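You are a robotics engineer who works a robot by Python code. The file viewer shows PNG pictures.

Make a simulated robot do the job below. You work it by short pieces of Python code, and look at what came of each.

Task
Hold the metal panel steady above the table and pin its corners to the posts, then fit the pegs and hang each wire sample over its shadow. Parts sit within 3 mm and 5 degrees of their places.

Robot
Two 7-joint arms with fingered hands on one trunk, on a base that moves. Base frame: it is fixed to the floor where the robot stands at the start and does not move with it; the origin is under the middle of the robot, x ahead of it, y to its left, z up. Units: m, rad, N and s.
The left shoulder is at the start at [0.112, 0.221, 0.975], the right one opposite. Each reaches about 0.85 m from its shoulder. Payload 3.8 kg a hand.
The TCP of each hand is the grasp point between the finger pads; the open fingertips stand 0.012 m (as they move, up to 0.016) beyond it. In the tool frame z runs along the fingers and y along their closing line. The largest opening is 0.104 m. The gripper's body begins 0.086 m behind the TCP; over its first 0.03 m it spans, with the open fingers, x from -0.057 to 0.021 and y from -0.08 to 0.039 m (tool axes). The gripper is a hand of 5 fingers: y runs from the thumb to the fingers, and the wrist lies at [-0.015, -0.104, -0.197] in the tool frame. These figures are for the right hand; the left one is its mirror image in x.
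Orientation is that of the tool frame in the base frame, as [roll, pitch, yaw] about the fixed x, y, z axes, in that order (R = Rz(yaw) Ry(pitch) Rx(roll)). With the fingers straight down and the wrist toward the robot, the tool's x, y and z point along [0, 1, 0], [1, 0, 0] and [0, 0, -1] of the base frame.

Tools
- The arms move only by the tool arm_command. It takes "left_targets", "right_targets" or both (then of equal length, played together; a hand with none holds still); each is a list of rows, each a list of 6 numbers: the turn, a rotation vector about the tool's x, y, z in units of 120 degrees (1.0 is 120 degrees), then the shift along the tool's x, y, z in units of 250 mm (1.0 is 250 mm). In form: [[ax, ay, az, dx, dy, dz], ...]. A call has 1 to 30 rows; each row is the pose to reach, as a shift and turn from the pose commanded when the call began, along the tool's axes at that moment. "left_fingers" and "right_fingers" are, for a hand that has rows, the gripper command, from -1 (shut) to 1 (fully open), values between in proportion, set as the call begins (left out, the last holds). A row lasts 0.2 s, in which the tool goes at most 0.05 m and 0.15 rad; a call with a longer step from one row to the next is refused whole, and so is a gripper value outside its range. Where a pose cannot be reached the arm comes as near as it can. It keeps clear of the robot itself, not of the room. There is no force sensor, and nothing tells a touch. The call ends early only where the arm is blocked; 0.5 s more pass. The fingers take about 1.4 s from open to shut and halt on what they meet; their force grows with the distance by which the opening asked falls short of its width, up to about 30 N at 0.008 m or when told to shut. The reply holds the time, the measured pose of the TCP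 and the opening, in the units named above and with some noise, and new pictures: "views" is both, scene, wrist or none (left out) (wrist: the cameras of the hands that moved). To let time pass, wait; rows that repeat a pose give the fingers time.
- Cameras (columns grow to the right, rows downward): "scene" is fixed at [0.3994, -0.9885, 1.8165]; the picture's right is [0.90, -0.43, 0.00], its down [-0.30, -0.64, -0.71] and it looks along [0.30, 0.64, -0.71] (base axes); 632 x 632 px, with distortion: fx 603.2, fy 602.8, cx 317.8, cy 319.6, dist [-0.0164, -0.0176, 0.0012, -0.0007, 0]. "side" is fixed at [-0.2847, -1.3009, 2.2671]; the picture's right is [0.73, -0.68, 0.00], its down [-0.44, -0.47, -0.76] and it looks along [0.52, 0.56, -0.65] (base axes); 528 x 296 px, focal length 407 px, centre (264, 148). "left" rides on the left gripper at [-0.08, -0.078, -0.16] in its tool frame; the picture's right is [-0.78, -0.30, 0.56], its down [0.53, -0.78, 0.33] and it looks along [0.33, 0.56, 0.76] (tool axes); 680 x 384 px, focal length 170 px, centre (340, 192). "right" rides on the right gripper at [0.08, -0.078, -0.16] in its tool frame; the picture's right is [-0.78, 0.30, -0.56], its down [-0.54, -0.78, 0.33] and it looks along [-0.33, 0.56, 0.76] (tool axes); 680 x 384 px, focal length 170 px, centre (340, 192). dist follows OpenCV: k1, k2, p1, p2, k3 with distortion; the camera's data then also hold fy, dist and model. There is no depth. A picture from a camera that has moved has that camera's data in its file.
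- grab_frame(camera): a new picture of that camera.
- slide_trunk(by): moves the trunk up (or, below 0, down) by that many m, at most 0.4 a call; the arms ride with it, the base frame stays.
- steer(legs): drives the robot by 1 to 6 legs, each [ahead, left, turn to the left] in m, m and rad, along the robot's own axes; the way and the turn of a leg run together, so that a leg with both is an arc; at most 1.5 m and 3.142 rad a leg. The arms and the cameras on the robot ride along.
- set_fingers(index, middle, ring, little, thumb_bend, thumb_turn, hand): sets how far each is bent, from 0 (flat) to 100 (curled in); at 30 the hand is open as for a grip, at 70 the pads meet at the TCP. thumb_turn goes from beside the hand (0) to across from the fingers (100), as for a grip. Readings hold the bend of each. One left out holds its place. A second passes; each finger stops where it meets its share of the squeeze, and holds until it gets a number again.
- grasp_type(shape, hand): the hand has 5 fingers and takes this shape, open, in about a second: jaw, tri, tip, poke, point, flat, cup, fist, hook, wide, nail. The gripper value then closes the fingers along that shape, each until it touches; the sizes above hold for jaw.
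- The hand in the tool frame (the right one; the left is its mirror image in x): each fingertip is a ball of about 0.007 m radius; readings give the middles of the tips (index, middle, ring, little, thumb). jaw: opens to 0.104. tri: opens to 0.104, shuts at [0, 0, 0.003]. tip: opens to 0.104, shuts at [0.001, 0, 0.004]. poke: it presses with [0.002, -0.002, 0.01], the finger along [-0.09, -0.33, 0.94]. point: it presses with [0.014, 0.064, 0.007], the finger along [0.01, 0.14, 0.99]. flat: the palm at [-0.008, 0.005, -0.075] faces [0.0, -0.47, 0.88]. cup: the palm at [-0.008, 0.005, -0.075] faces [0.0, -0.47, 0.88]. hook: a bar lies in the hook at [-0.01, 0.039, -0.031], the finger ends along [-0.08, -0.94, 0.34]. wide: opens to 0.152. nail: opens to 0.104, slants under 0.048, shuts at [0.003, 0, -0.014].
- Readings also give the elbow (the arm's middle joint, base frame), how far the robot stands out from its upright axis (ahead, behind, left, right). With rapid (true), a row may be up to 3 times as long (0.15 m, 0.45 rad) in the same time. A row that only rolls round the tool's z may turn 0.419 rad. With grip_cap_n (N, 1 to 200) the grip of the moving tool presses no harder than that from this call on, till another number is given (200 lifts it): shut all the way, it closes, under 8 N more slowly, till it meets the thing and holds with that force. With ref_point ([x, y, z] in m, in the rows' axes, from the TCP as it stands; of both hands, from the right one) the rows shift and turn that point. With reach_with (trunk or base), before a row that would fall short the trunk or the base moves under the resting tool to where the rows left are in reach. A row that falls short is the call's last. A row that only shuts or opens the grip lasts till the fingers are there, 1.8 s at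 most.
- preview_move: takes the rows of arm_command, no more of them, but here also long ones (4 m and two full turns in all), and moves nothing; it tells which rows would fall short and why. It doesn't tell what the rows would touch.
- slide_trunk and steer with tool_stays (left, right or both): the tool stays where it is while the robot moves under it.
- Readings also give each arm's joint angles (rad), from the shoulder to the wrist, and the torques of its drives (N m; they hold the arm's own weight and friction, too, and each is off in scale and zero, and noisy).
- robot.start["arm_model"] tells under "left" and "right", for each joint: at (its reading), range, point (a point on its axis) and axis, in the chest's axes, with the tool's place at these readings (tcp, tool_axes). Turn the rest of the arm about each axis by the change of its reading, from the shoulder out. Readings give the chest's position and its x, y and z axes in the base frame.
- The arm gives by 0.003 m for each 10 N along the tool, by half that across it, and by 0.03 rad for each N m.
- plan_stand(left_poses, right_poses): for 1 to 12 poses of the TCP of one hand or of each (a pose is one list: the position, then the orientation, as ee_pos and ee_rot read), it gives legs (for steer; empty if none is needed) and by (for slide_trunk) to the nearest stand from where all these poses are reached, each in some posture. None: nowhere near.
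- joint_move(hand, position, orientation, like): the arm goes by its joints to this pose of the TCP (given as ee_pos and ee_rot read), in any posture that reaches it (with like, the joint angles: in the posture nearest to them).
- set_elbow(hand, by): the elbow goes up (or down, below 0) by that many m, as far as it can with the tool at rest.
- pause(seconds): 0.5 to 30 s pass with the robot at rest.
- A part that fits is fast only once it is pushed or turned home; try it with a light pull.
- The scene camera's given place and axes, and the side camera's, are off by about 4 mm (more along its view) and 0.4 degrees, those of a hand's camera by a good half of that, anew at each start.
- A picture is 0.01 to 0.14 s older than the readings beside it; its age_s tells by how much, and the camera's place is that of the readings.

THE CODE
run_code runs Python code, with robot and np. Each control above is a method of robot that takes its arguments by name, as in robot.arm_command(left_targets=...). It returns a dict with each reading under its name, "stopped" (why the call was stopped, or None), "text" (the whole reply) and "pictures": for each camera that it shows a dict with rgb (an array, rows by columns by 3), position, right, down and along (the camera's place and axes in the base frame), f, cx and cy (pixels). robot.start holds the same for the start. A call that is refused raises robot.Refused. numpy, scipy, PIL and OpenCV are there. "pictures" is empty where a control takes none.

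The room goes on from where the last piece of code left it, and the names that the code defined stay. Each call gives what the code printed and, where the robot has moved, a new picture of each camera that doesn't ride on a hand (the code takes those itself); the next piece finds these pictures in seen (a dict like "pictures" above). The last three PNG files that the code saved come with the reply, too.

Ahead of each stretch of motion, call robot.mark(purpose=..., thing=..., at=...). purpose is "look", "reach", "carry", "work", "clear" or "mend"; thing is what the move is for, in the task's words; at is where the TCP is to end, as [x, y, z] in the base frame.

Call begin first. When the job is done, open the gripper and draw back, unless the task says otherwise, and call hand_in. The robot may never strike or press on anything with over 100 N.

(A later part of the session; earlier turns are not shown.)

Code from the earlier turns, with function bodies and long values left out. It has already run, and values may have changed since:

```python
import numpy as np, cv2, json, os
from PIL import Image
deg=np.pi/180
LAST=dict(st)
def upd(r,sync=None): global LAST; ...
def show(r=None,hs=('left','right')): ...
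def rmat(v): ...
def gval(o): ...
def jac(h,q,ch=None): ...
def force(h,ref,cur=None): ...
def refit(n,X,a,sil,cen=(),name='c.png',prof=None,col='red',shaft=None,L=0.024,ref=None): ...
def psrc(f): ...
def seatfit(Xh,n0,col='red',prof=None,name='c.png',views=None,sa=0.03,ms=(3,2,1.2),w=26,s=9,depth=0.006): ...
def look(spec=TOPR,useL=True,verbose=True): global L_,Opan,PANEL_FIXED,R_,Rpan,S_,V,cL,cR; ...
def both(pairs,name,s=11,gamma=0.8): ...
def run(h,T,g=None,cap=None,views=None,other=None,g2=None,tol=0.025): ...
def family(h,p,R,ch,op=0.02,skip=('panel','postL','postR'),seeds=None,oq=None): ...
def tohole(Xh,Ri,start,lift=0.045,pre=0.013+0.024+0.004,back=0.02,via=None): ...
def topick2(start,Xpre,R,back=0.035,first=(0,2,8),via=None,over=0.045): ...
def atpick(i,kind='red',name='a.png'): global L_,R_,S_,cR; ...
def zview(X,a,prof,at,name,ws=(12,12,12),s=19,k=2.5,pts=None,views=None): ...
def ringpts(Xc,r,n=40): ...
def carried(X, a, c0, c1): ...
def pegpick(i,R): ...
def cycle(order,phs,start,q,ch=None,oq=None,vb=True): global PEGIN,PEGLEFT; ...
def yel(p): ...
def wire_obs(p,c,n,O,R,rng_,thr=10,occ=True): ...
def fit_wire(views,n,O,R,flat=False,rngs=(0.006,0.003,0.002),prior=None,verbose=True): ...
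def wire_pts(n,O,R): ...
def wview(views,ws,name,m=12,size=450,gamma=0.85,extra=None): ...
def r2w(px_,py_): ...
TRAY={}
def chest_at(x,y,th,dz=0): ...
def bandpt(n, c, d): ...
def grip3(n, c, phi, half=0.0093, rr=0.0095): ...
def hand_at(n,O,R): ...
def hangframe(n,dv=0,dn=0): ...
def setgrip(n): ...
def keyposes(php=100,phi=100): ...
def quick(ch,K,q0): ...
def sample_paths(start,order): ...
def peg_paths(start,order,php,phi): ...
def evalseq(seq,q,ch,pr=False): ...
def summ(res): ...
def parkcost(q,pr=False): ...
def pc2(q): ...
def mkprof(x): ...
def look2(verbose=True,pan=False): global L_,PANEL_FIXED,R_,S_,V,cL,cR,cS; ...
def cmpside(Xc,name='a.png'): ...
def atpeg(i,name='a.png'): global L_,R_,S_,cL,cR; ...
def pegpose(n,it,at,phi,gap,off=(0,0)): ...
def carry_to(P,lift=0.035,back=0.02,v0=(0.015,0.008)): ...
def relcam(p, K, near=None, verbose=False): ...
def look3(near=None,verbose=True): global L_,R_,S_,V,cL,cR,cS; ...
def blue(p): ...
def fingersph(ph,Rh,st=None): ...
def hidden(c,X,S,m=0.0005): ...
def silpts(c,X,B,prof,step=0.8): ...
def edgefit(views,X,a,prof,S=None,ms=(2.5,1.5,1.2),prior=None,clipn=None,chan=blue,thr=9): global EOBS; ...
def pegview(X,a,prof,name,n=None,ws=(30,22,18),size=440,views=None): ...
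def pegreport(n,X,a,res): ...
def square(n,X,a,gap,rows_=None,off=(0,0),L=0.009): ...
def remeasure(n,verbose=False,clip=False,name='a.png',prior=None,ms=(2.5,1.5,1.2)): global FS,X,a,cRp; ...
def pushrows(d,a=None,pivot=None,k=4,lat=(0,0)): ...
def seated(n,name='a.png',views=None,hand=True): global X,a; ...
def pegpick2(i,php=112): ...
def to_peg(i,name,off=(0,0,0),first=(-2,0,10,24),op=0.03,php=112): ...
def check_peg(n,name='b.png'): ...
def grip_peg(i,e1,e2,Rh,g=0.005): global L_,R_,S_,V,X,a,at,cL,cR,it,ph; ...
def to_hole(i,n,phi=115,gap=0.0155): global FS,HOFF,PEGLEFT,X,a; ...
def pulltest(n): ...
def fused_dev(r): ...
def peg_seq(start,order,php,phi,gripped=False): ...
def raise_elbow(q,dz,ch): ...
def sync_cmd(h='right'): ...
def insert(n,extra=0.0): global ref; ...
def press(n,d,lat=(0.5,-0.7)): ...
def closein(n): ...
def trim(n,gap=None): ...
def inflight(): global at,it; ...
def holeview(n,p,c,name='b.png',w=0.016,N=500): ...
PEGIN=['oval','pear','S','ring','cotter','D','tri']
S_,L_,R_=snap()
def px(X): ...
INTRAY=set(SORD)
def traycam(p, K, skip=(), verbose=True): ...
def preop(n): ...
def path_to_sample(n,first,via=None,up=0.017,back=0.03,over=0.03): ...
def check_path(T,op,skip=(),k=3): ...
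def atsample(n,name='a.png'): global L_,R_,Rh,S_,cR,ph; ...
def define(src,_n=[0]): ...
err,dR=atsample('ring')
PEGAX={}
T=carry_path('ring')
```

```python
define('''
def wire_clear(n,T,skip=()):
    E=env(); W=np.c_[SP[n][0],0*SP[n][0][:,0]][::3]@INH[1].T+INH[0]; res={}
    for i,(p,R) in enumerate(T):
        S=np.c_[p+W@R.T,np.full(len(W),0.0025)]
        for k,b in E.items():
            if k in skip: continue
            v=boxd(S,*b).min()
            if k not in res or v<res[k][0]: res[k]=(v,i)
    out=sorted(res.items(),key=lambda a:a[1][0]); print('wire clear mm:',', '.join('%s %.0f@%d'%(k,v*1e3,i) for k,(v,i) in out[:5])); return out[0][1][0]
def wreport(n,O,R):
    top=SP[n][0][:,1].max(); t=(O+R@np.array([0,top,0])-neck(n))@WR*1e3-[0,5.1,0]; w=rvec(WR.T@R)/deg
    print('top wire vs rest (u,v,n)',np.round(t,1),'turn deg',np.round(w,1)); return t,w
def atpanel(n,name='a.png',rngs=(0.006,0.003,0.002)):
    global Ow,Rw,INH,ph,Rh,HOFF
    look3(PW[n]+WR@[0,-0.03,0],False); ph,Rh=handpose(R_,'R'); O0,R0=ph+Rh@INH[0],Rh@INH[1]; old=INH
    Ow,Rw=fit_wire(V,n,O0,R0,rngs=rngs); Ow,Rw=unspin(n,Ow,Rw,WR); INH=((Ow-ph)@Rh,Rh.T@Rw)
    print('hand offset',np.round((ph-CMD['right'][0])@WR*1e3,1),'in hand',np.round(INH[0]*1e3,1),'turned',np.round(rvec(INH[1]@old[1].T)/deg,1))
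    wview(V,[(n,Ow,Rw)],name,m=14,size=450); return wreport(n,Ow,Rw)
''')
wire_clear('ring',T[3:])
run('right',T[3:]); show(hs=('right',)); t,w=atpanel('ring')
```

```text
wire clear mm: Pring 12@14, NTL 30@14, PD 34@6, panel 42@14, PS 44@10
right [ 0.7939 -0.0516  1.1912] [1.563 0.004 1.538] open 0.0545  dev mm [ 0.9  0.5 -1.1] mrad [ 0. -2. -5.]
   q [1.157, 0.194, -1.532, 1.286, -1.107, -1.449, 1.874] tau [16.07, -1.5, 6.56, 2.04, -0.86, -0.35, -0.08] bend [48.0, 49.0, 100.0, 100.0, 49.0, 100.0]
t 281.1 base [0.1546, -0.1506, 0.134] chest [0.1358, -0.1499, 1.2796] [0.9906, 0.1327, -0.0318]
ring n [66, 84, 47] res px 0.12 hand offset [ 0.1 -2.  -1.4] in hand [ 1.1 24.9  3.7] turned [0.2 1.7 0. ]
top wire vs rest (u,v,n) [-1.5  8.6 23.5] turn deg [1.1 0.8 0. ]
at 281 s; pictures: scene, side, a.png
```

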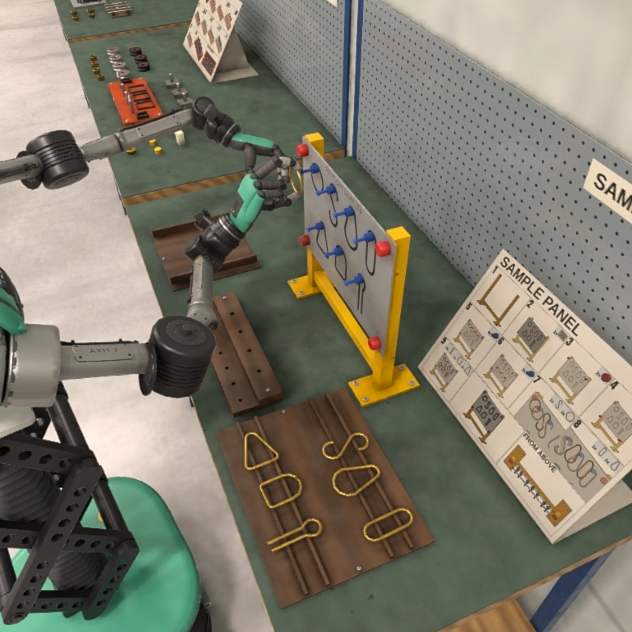

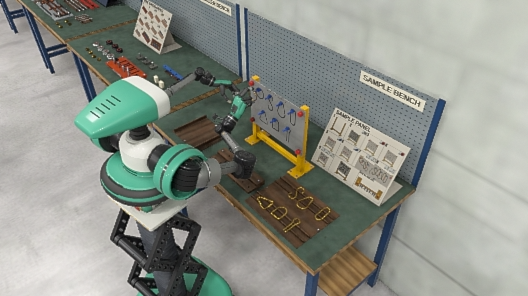

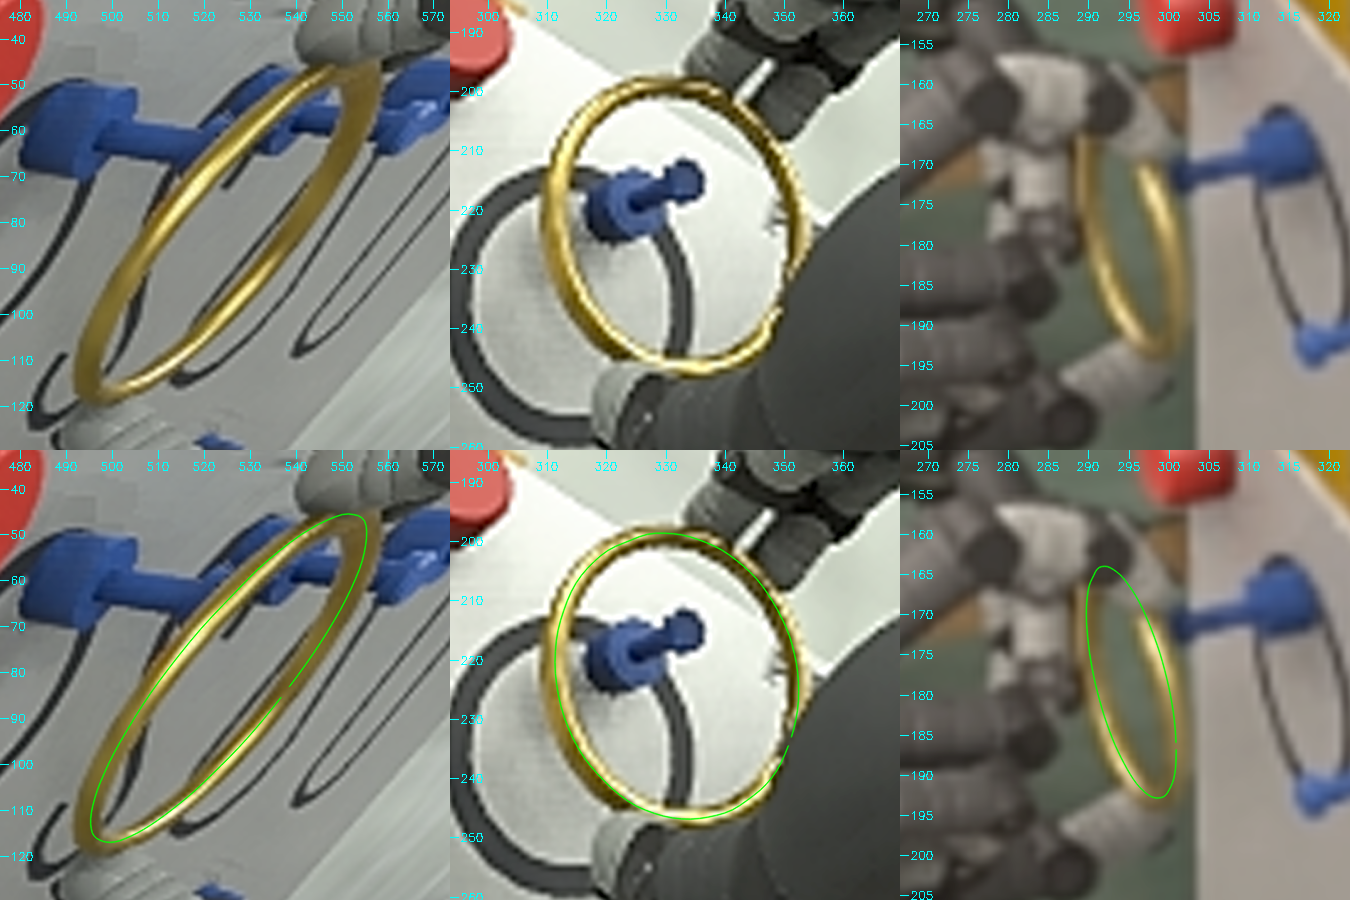

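```python
define('''
def moved(n,u,v,nn,frac=1.0):
    # the commanded hand pose that puts the top wire at (u,v,nn) from rest, with the sample square
    top=np.array([0,SP[n][0][:,1].max(),0]); A=Ow+Rw@top; B=neck(n)+WR@np.array([u,v+5.1,nn])/1e3; dR=rmat(rvec(WR@Rw.T)*frac); p,R=CMD['right']; off=ph-p
    return B+dR@(ph-A)-off,dR@R
def hook_on(n,dv=1.0,hi=7,du=0):
    t,w=wreport(n,Ow,Rw)
    T=[moved(n,t[0]*0.3,t[1]*0.4+hi*0.6,t[2]-3,0.6),moved(n,du,hi,13),moved(n,du,hi-0.7,4.5),moved(n,du,(hi+dv)/2,0.6),moved(n,du,dv,0)]
    run('right',T)
''')
ref=dict(LAST); hook_on('ring'); print('F',np.round(force('right',ref),1)); t,w=atpanel('ring')
```

```text
top wire vs rest (u,v,n) [-1.5  8.6 23.5] turn deg [1.1 0.8 0. ]
F [ 0.3 -0.2  0.1]
ring n [69, 73, 41] res px 0.10 hand offset [ 0.9 -2.4 -1.9] in hand [ 0.4 24.8  3. ] turned [-0.5  1.6  0. ]
top wire vs rest (u,v,n) [1.5 0.5 0.2] turn deg [ 0.4  2.  -0. ]
at 283 s; pictures: scene, side, a.png
```

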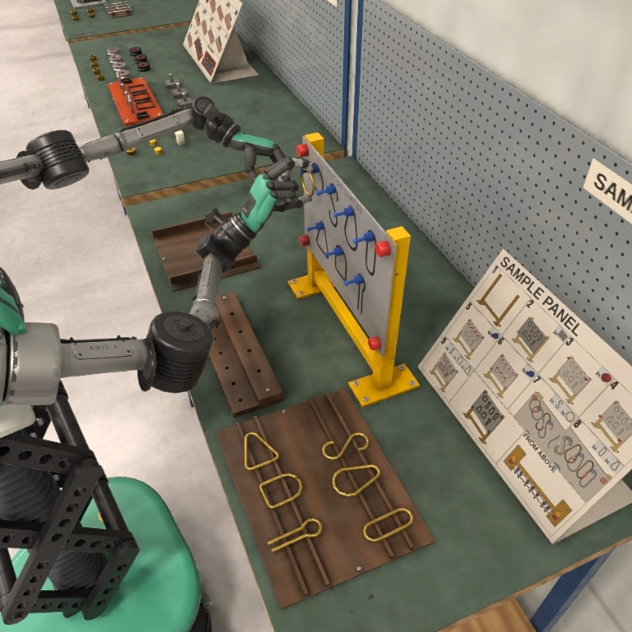

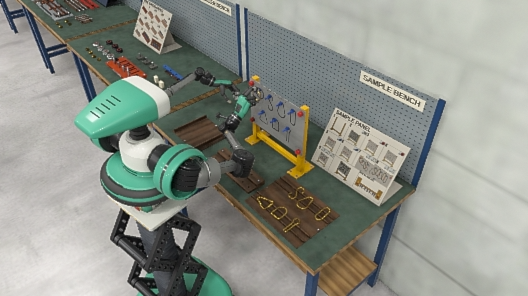

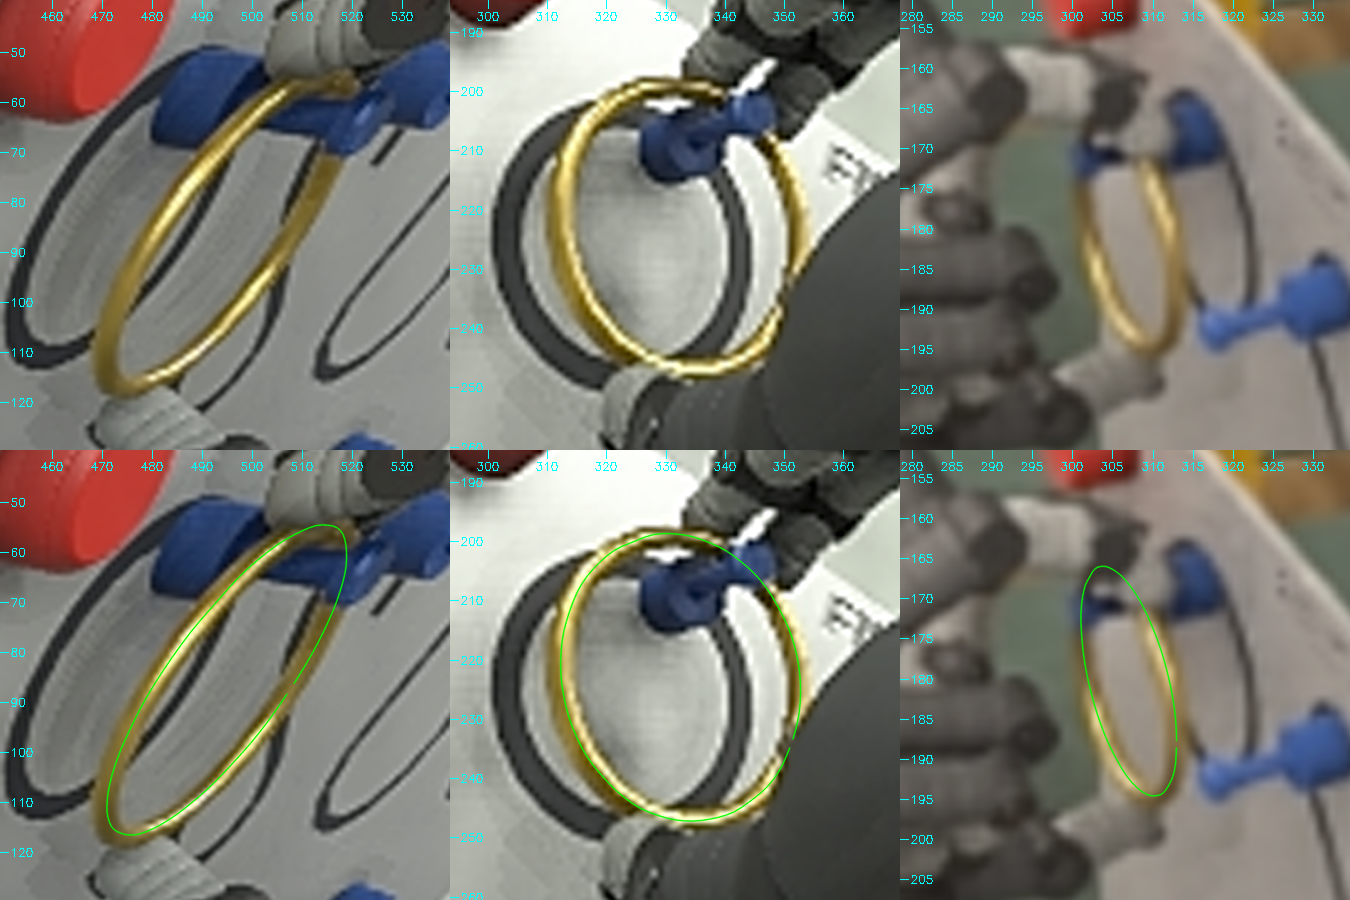

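```python
define('''
def next_sample(prev,n,first=(0,3,14),via=None,up=0.017,back=0.03,over=0.03,go=True):
    if prev not in HUNG: HUNG.append(prev)
    WPOSE[prev]=restframe(prev)
    T=path_to_sample(n,first,via,up,back,over); c,ok=check_path(T,preop(n),k=3); assert ok and c>0.003
    if not go: return T
    robot.mark(purpose='clear',thing='wire sample: '+NAME[prev],at=[float(x) for x in T[len(first)][0]])
    robot.mark(purpose='reach',thing='wire sample: '+NAME[n],at=[float(x) for x in hand_at(n,*TRAY[n])[0]])
    run('right',T,g=gval(preop(n))); show(hs=('right',))
def check_hung(n,name='b.png'):
    near=PW[n]+WR@[0,-0.03,0]; cl=relcam(L_,'L',near); cs=relcam(S_,'S',near); vs=[(L_,cl,1),(S_,cs,1)]
    O,R=fit_wire(vs,n,*WPOSE[n],rngs=(0.005,0.003,0.002)); O,R=unspin(n,O,R,WR); WPOSE[n]=(O,R); t,w=wreport(n,O,R)
    d=(wire_pts(n,O,R)-wire_pts(n,*hangframe(n)))@WR*1e3; print('   vs shadow: mean',np.round(d.mean(0),1),'max %.1f'%np.linalg.norm(d,axis=1).max())
    if name: wview(vs,[(n,O,R)],name,m=10,size=450)
''')
next_sample('ring','S')
err,dR=atsample('S'); check_hung('ring')
```

```text
n 20 end [ 0.99  1.23 -1.37  1.71  0.72 -0.8   1.04] margin 0.45 maxdq 0.22 travel 6.5 min|j6| 0.80 err 0.0000 elbow [ 0.34 -0.61  1.21]
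clear mm: Pcotter 7@7, PS 20@3, Pring 22@0, NBR 23@10, Hring 23@0, table 24@16
every row is in reach
right fingertips at the last pose, as now bent (base frame): [[0.746, -0.439, 0.892], [0.744, -0.456, 0.892], [0.705, -0.469, 0.962], [0.702, -0.481, 0.967], [0.676, -0.444, 0.89
right [ 0.7111 -0.4452  0.8953] [ 3.139 -0.001  1.497] open 0.1032  dev mm [-1.2 -0.5 -0.8] mrad [ 1. -3.  2.]
   q [1.0, 1.229, -1.386, 1.719, 0.717, -0.801, 1.052] tau [10.86, 5.12, 7.38, 0.61, -0.57, 0.4, -0.07] bend [30.0, 30.0, 95.0, 96.0, 30.0, 97.0]
t 288.6 base [0.1546, -0.1506, 0.134] chest [0.1351, -0.1509, 1.2792] [0.9907, 0.1326, -0.0313]
traycam R [0, 31, 33, 85, 44, 14] [ 1.3 -1.1  0.1 -2.9 -1.1  1.1] res 0.09
S n [85] res px 0.06 vs tray [-0.1  0.   0.1] yaw -0.1
to go (cam) [  2.2   0.6 -16.8] (fused) [  0.7  -0.3 -16. ] turn [-2.  4. -3.]
tips [[8.7, 58.0, 3.2], [-9.4, 58.8, 3.9], [0.2, -60.1, 1.7]]
ring n [66, 45] res px 0.09 top wire vs rest (u,v,n) [1.  0.1 0.3] turn deg [0.4 1.9 0. ]
   vs shadow: mean [0.7 0.4 0.1] max 1.3
at 289 s; pictures: scene, side, a.png, b.png
```

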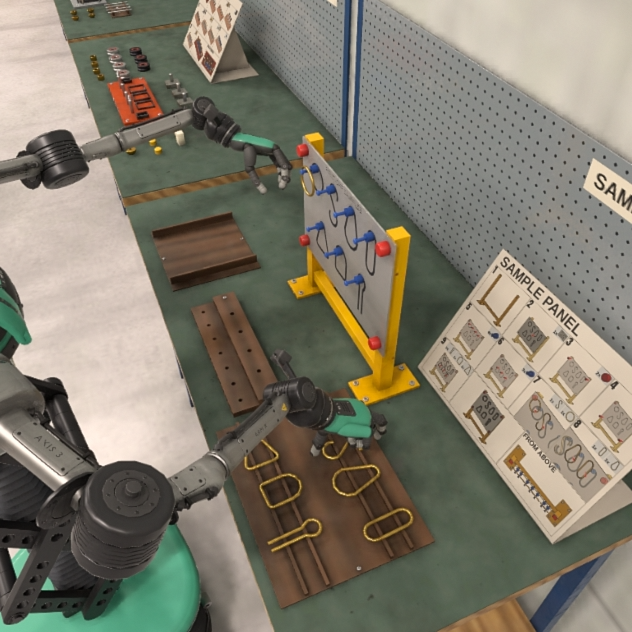

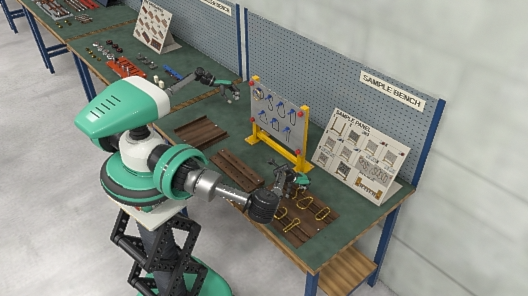

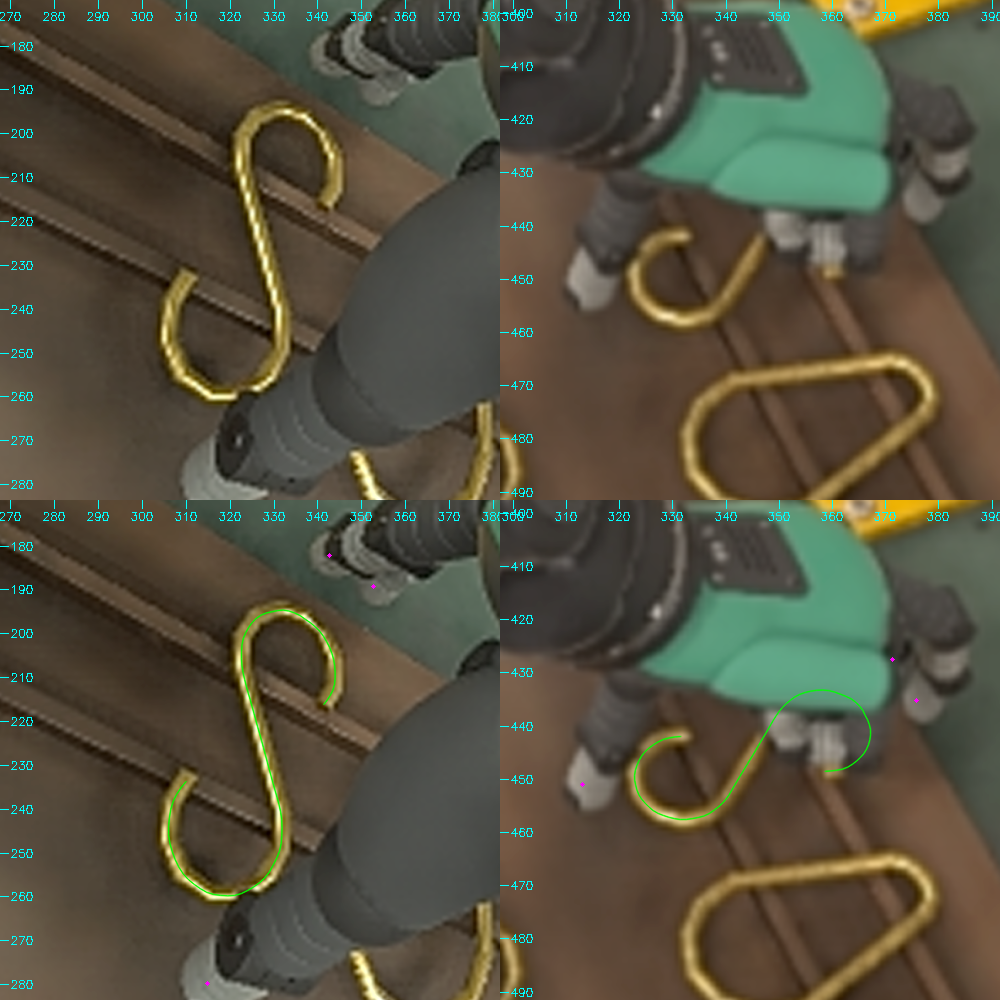

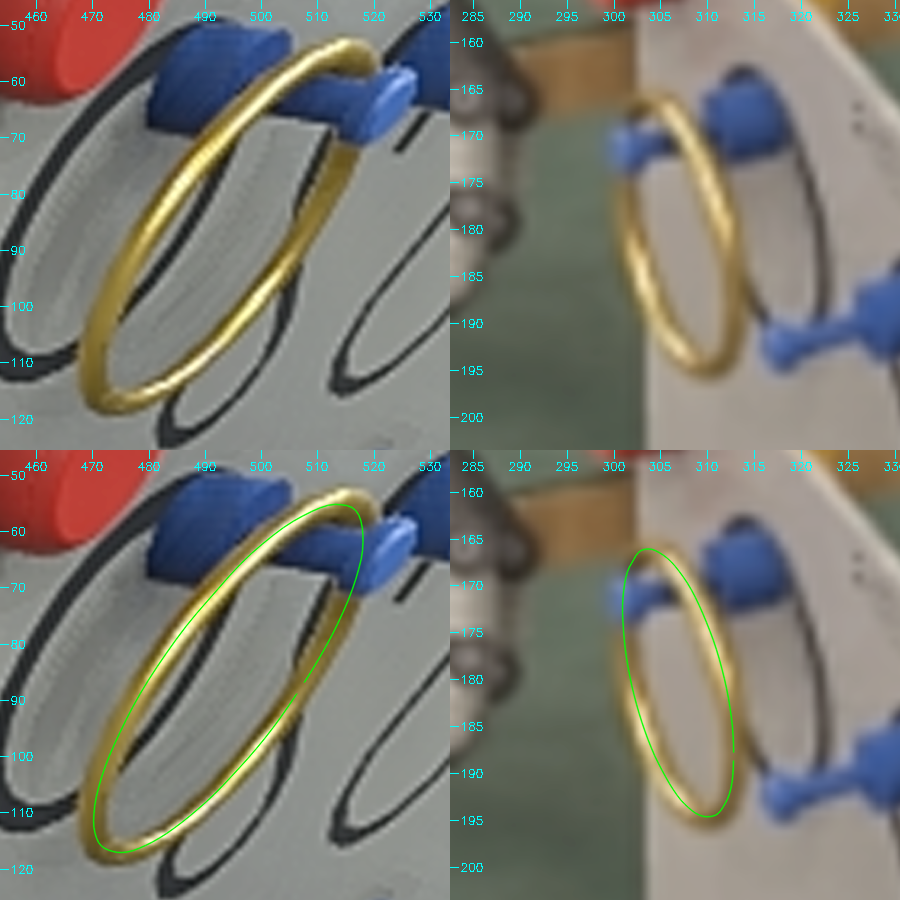

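```python
grip_sample('S',err,dR,dz=-0.0007)
```

```text
F [0.2 0.4 0.3]
right [ 0.7132 -0.4437  0.8796] [-3.132  0.005  1.487] open 0.0825  dev mm [-0.9  0.6  0.8] mrad [-3.  6. -5.]
   q [0.979, 1.194, -1.391, 1.674, 0.698, -0.791, 1.066] tau [11.73, 5.91, 7.34, 0.89, -0.44, 0.33, -0.06] bend [37.0, 40.0, 99.0, 99.0, 37.0, 99.0]
t 291.2 base [0.1546, -0.1506, 0.134] chest [0.1351, -0.1509, 1.2792] [0.9907, 0.1327, -0.0313]
tips [[10.0, 50.0, 3.7], [-8.4, 46.3, 4.1], [-0.5, -49.9, 4.0]]
traycam R [0, 25, 16, 36, 31] [ 0.9 -0.5 -0.2 -2.6 -0.1 -0.9] res 0.14
S n [72, 30] res px 0.07 vs tray [0.7 1.6 1.7] turn deg [-4.3 -0.9  1.1]
tips in sample [[-8.0, 10.6, -3.6], [10.2, 6.4, -5.1], [0.1, -89.5, -1.6]] dist [7.3 6.6 9.8]
at 291 s; pictures: scene, side, a.png
```

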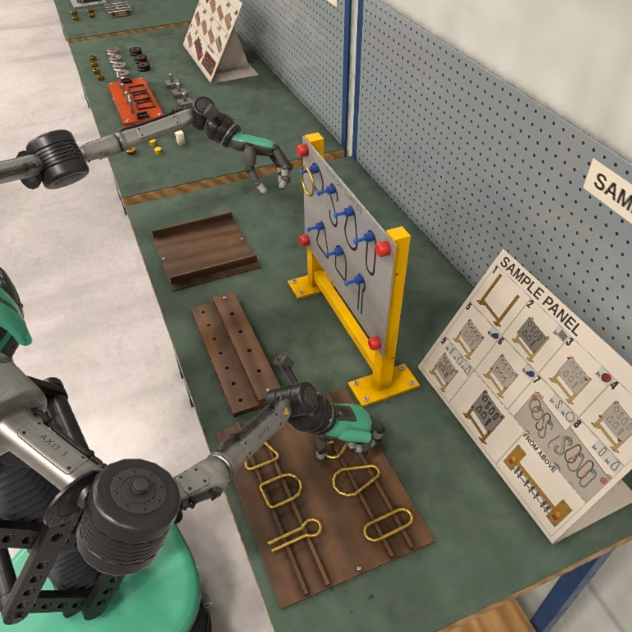

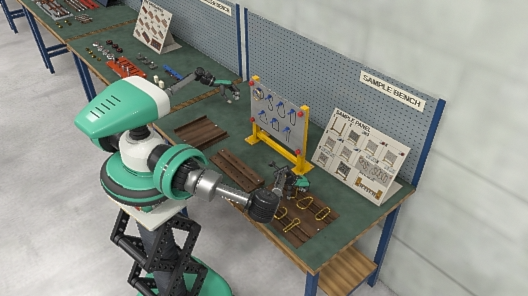

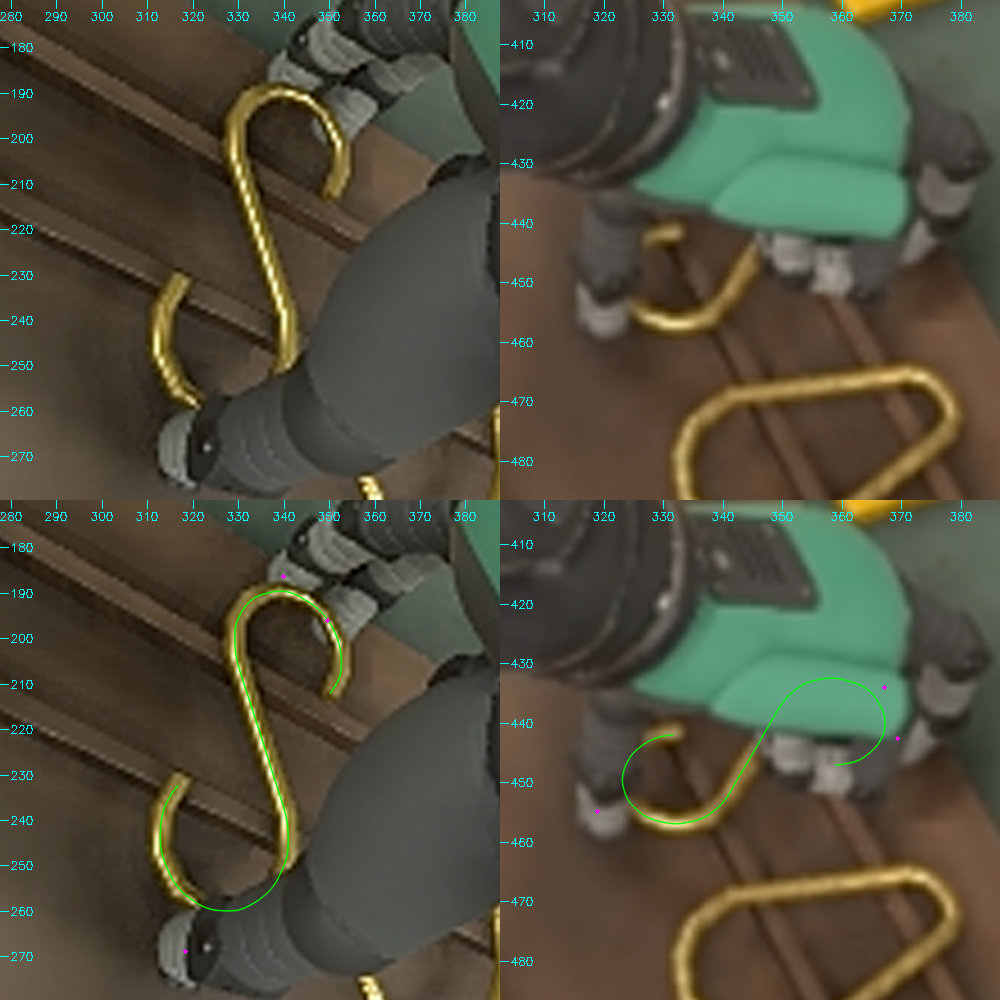

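```python
INTRAY.discard('S')
T=carry_path('S'); print(check_path(T,0.085,k=0)); wire_clear('S',T)
robot.mark(purpose='carry',thing='wire sample: S hook',at=[float(x) for x in hand_for(*restframe('S'))[0]])
run('right',T[:3]); show(hs=('right',)); print(np.round(np.array(LAST['right_fingertips'])[[0,1,4]]*1e3,1).tolist()); inhand('S')
```

```text
n 17 end [ 1.04  0.47 -1.42  1.54 -1.18 -1.34  1.94] margin 0.44 maxdq 0.22 travel 5.8 min|j6| 0.78 err 0.0000 elbow [ 0.45 -0.44  1.14]
clear mm: PS 8@16, table 9@0, Pcotter 15@8, Ppear 31@12, NBR 32@5, panel 33@16
every row is in reach
right fingertips at the last pose, as now bent (base frame): [[0.797, -0.122, 1.227], [0.797, -0.141, 1.222], [0.731, -0.157, 1.171], [0.727, -0.168, 1.17], [0.793, -0.129, 1.127
(np.float64(0.0075487212565195794), True)
wire clear mm: PS 12@16, table 16@0, Pcotter 27@8, Hring 36@16, Ppear 44@12
right [ 0.712  -0.4414  0.9077] [3.141 0.007 1.488] open 0.0824  dev mm [-2.3  1.8 -0.9] mrad [-5.  1. -4.]
   q [1.009, 1.232, -1.361, 1.74, 0.733, -0.845, 1.042] tau [11.67, 5.31, 7.74, 0.65, -0.44, 0.28, -0.09] bend [37.0, 41.0, 100.0, 100.0, 37.0, 99.0]
t 292.2 base [0.1546, -0.1506, 0.134] chest [0.1349, -0.1508, 1.2792] [0.9907, 0.1327, -0.0311]
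[[9.5, 50.6, 3.7], [-9.4, 45.3, 4.3], [-0.5, -49.9, 4.0]]
S n [71] res px 0.06 in hand [ 2.1 39.4 -0.2] moved [ 0.1 -0.1 -0.1] turned [-0.4 -4.2  0.1] vs plan [-2.  -8.2 -1.4]
at 292 s; pictures: scene, side, a.png
```

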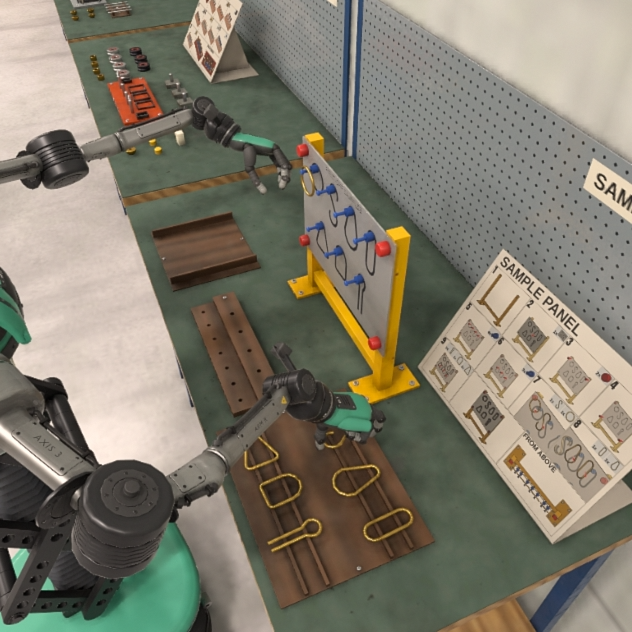

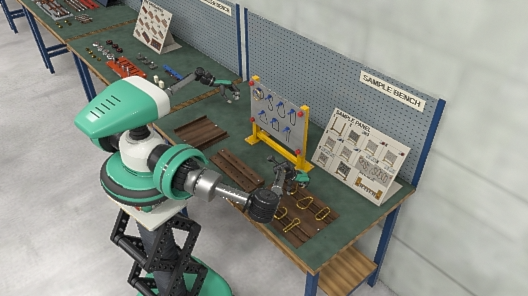

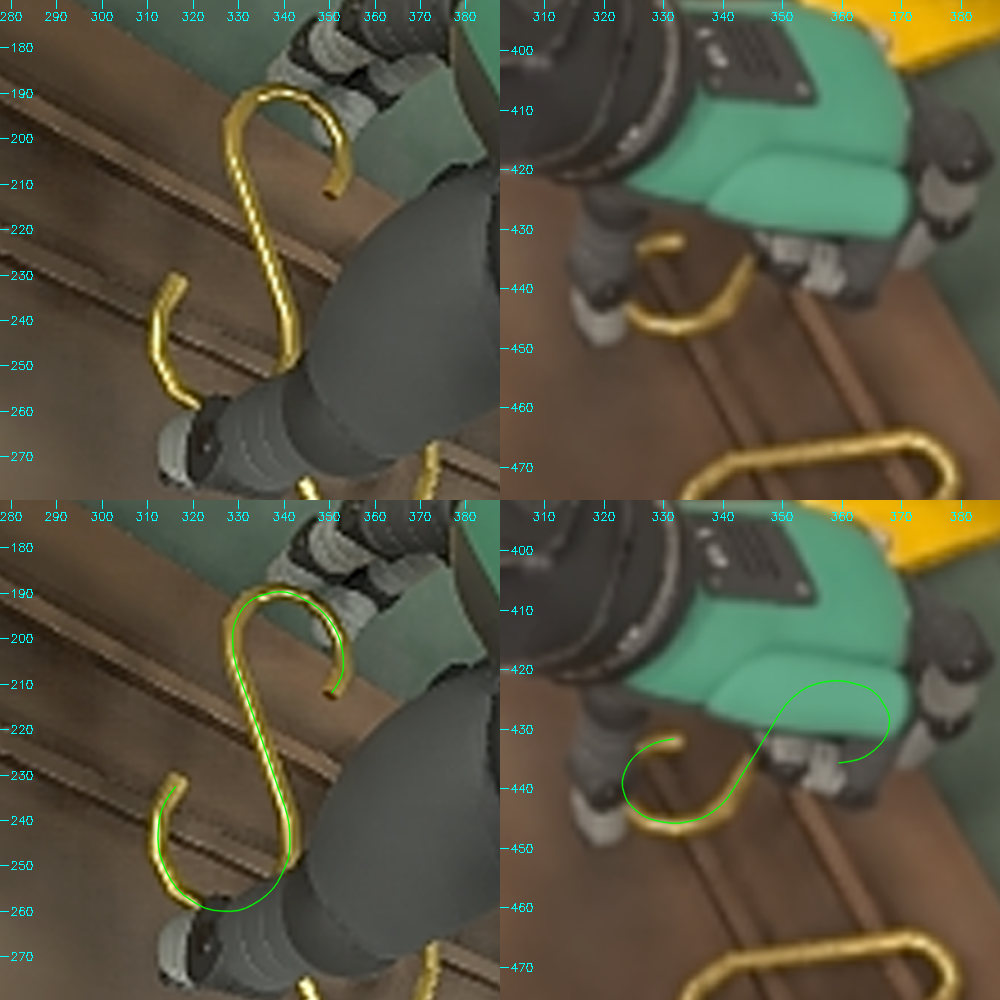

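```python
upd(robot.pause(seconds=1.0)); print(np.round(np.array(LAST['right_fingertips'])[[0,1,4]]*1e3,1).tolist(),LAST['right_bend']); inhand('S')
```

```text
[[9.5, 50.6, 3.7], [-9.4, 45.3, 4.3], [-0.5, -49.9, 4.0]] [37.0, 41.0, 100.0, 100.0, 37.0, 99.0]
S n [72] res px 0.06 in hand [ 2.1 39.4 -0.2] moved [-0.  0.  0.] turned [-0.   0.1 -0. ] vs plan [-2.  -8.1 -1.4]
at 293 s; pictures: scene, side, a.png
```

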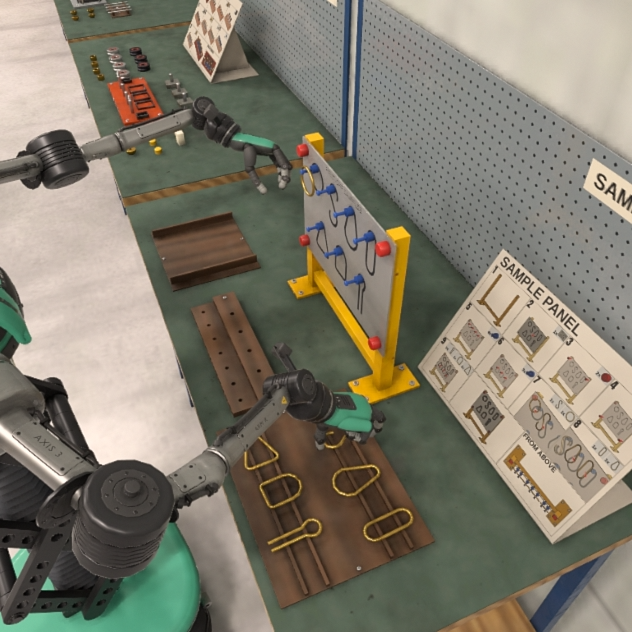

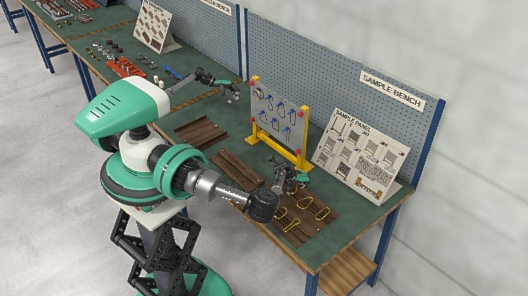

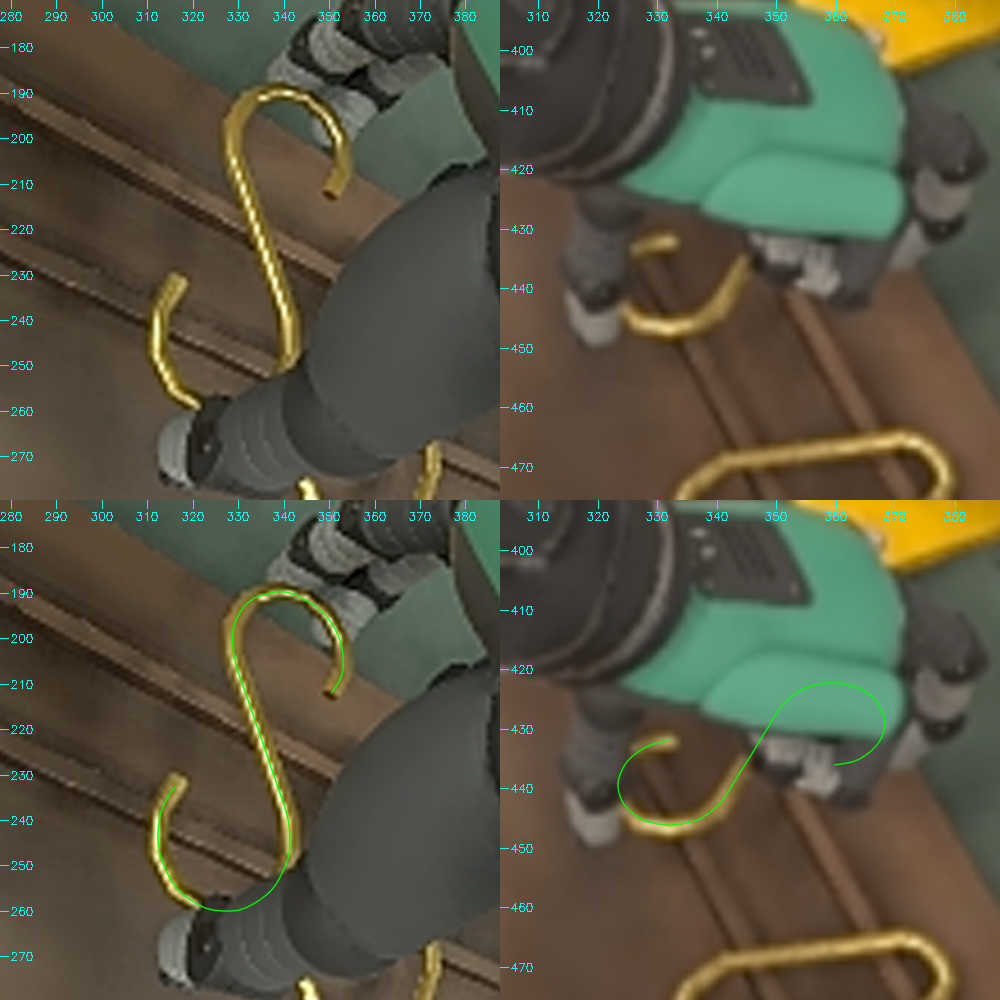

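```python
define('''
def bulge(A,B,out=0.025,t=0.5):
    return (A[0]+(B[0]-A[0])*t+NP*out,rmat(rvec(B[1]@A[1].T)*t)@A[1])
def carry_on(n,lift=0.012,out=0.025,dv=7,dn=25,via=None):
    P=hand_for(*restframe(n,dv,dn)); P=(P[0]-WR@HOFF/1e3,P[1]); p,R=CMD['right']; A=(p+[0,0,lift],R); B=(P[0]+NP*0.025,P[1])
    W=[CMD['right'],A]+(via or [bulge(A,B,out)])+[B,P]
    return sample(dense(W,[0.02]+[0.12]*(len(W)-4)+[0.025]),v=0.045,w=0.14,v1=(0.012,0.005))
''')
HOFF=np.array([0.9,-2.6,-1.4])
INH=(INH[0],rmat(np.array([0,1.5*deg,0]))@INH[1])
T=carry_on('S'); c,ok=check_path(T,0.085,k=0); cw=wire_clear('S',T); assert ok and c>0.005 and cw>0.008
run('right',T); show(hs=('right',)); print(np.round(np.array(LAST['right_fingertips'])[[0,1,4]]*1e3,1).tolist()); t,w=atpanel('S')
```

```text
n 16 end [ 1.02  0.5  -1.41  1.56 -1.2  -1.29  1.97] margin 0.37 maxdq 0.21 travel 5.7 min|j6| 0.85 err 0.0000 elbow [ 0.45 -0.45  1.13]
clear mm: PS 7@15, Pcotter 33@7, panel 34@15, Ppear 35@15, PD 38@15, Hring 39@15
every row is in reach
right fingertips at the last pose, as now bent (base frame): [[0.796, -0.123, 1.226], [0.797, -0.141, 1.22], [0.728, -0.161, 1.173], [0.723, -0.173, 1.171], [0.792, -0.13, 1.126]
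wire clear mm: PS 13@15, Hring 37@15, Pcotter 45@7, panel 45@15, PD 46@15
right [ 0.7915 -0.1306  1.1767] [ 1.608 -0.027  1.642] open 0.0823  dev mm [0.8 0.7 0.2] mrad [ 1.  4. -4.]
   q [1.047, 0.504, -1.433, 1.567, -1.173, -1.307, 1.972] tau [15.1, -0.24, 7.13, 2.16, -0.88, -0.41, -0.05] bend [37.0, 41.0, 100.0, 100.0, 37.0, 99.0]
t 296.9 base [0.1546, -0.1506, 0.134] chest [0.1353, -0.1515, 1.2778] [0.9906, 0.1327, -0.0325]
[[9.5, 50.6, 3.7], [-9.4, 45.3, 4.3], [-0.5, -49.9, 4.0]]
S n [48, 70, 12] res px 0.12 hand offset [-0.1 -2.1 -1.6] in hand [ 2.  40.2 -0.5] turned [-0.4 -1.9 -0. ]
top wire vs rest (u,v,n) [-1.   8.2 25. ] turn deg [ 0.3 -2.2  0.1]
at 297 s; pictures: scene, side, a.png
```

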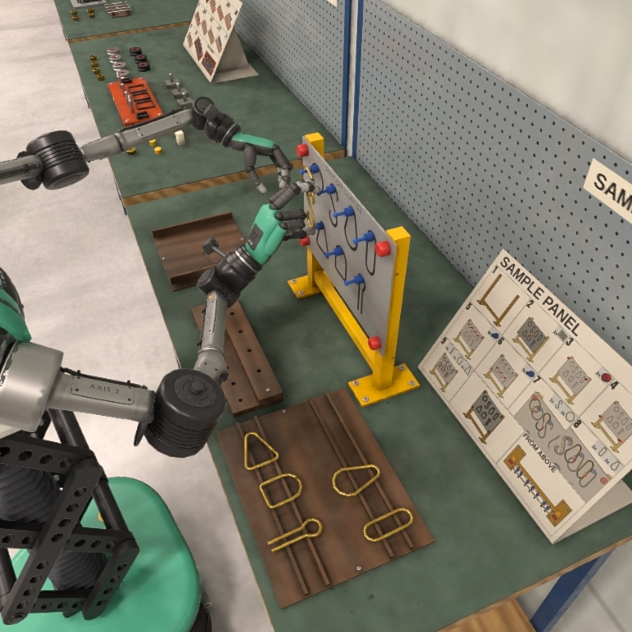

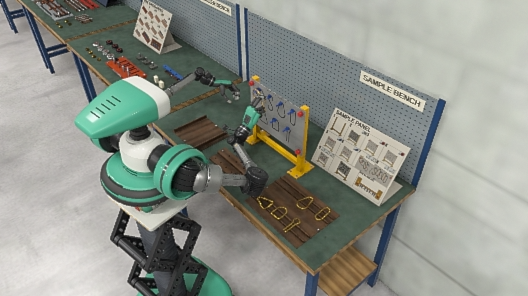

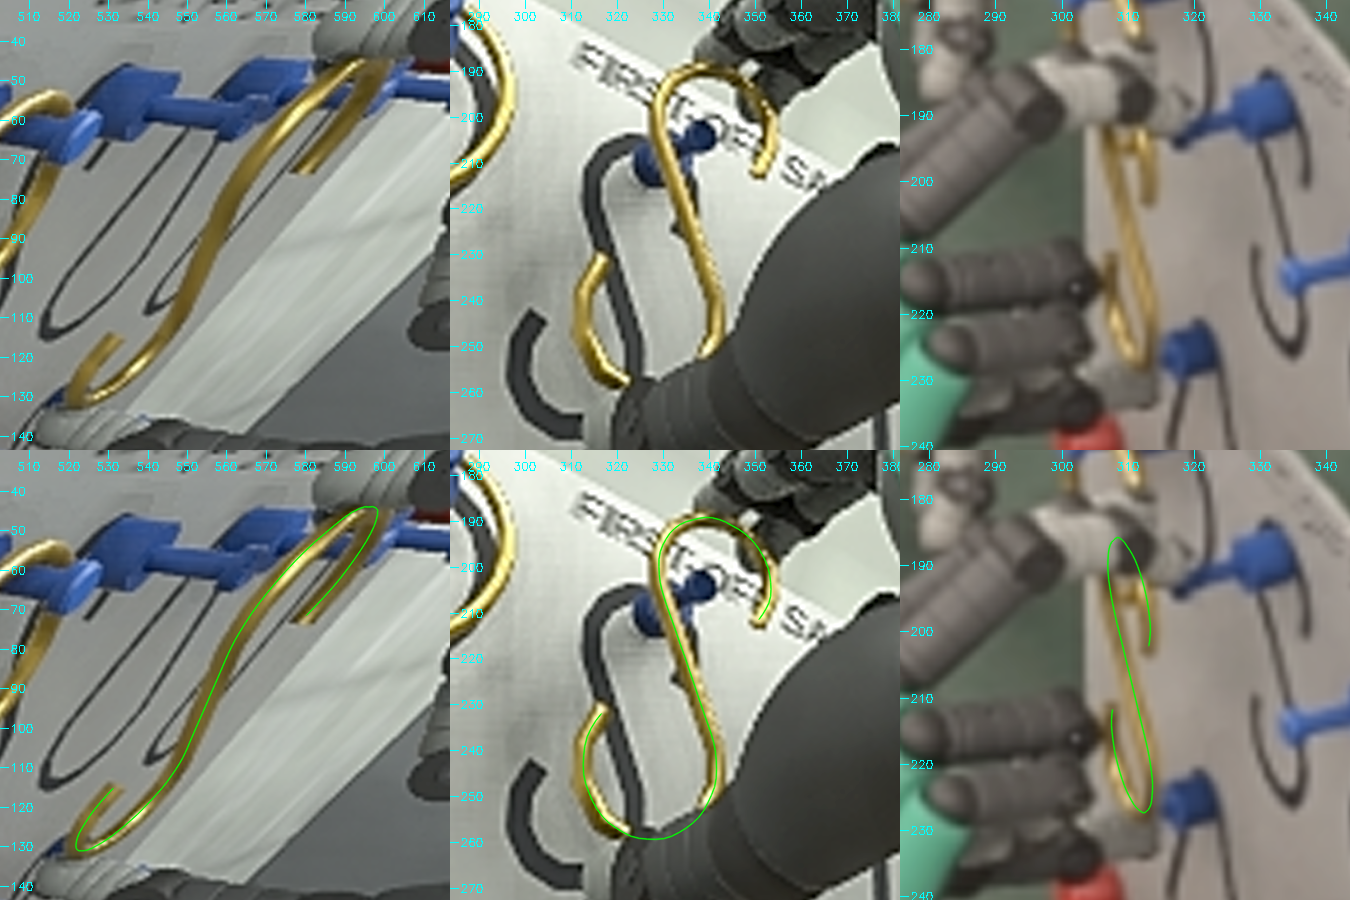

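```python
define('''
def hook_on(n,dv=1.0,hi=7,du=0,dn=0):
    t,w=wreport(n,Ow,Rw)
    T=[moved(n,t[0]*0.3,t[1]*0.4+hi*0.6,t[2]-3,0.6),moved(n,du,hi,13),moved(n,du,hi-0.7,4.5+dn*0.5),moved(n,du,(hi+dv)/2,0.6+dn),moved(n,du,dv,dn)]
    run('right',T)
''')
ref=dict(LAST); hook_on('S',du=-0.7,dn=0.8); print('F',np.round(force('right',ref),1)); print(np.round(np.array(LAST['right_fingertips'])[[0,1,4]]*1e3,1).tolist()); t,w=atpanel('S')
```

```text
top wire vs rest (u,v,n) [-1.   8.2 25. ] turn deg [ 0.3 -2.2  0.1]
F [0.4 0.2 0.2]
[[9.5, 50.6, 3.7], [-9.4, 45.3, 4.3], [-0.5, -49.9, 4.0]]
S n [56, 64, 31] res px 0.12 hand offset [ 0.8 -2.6 -1.5] in hand [ 2.  40.2 -0.7] turned [-0.2  0.1  0.2]
top wire vs rest (u,v,n) [0.3 0.5 1.3] turn deg [ 0.4  0.  -0.1]
at 298 s; pictures: scene, side, a.png
```

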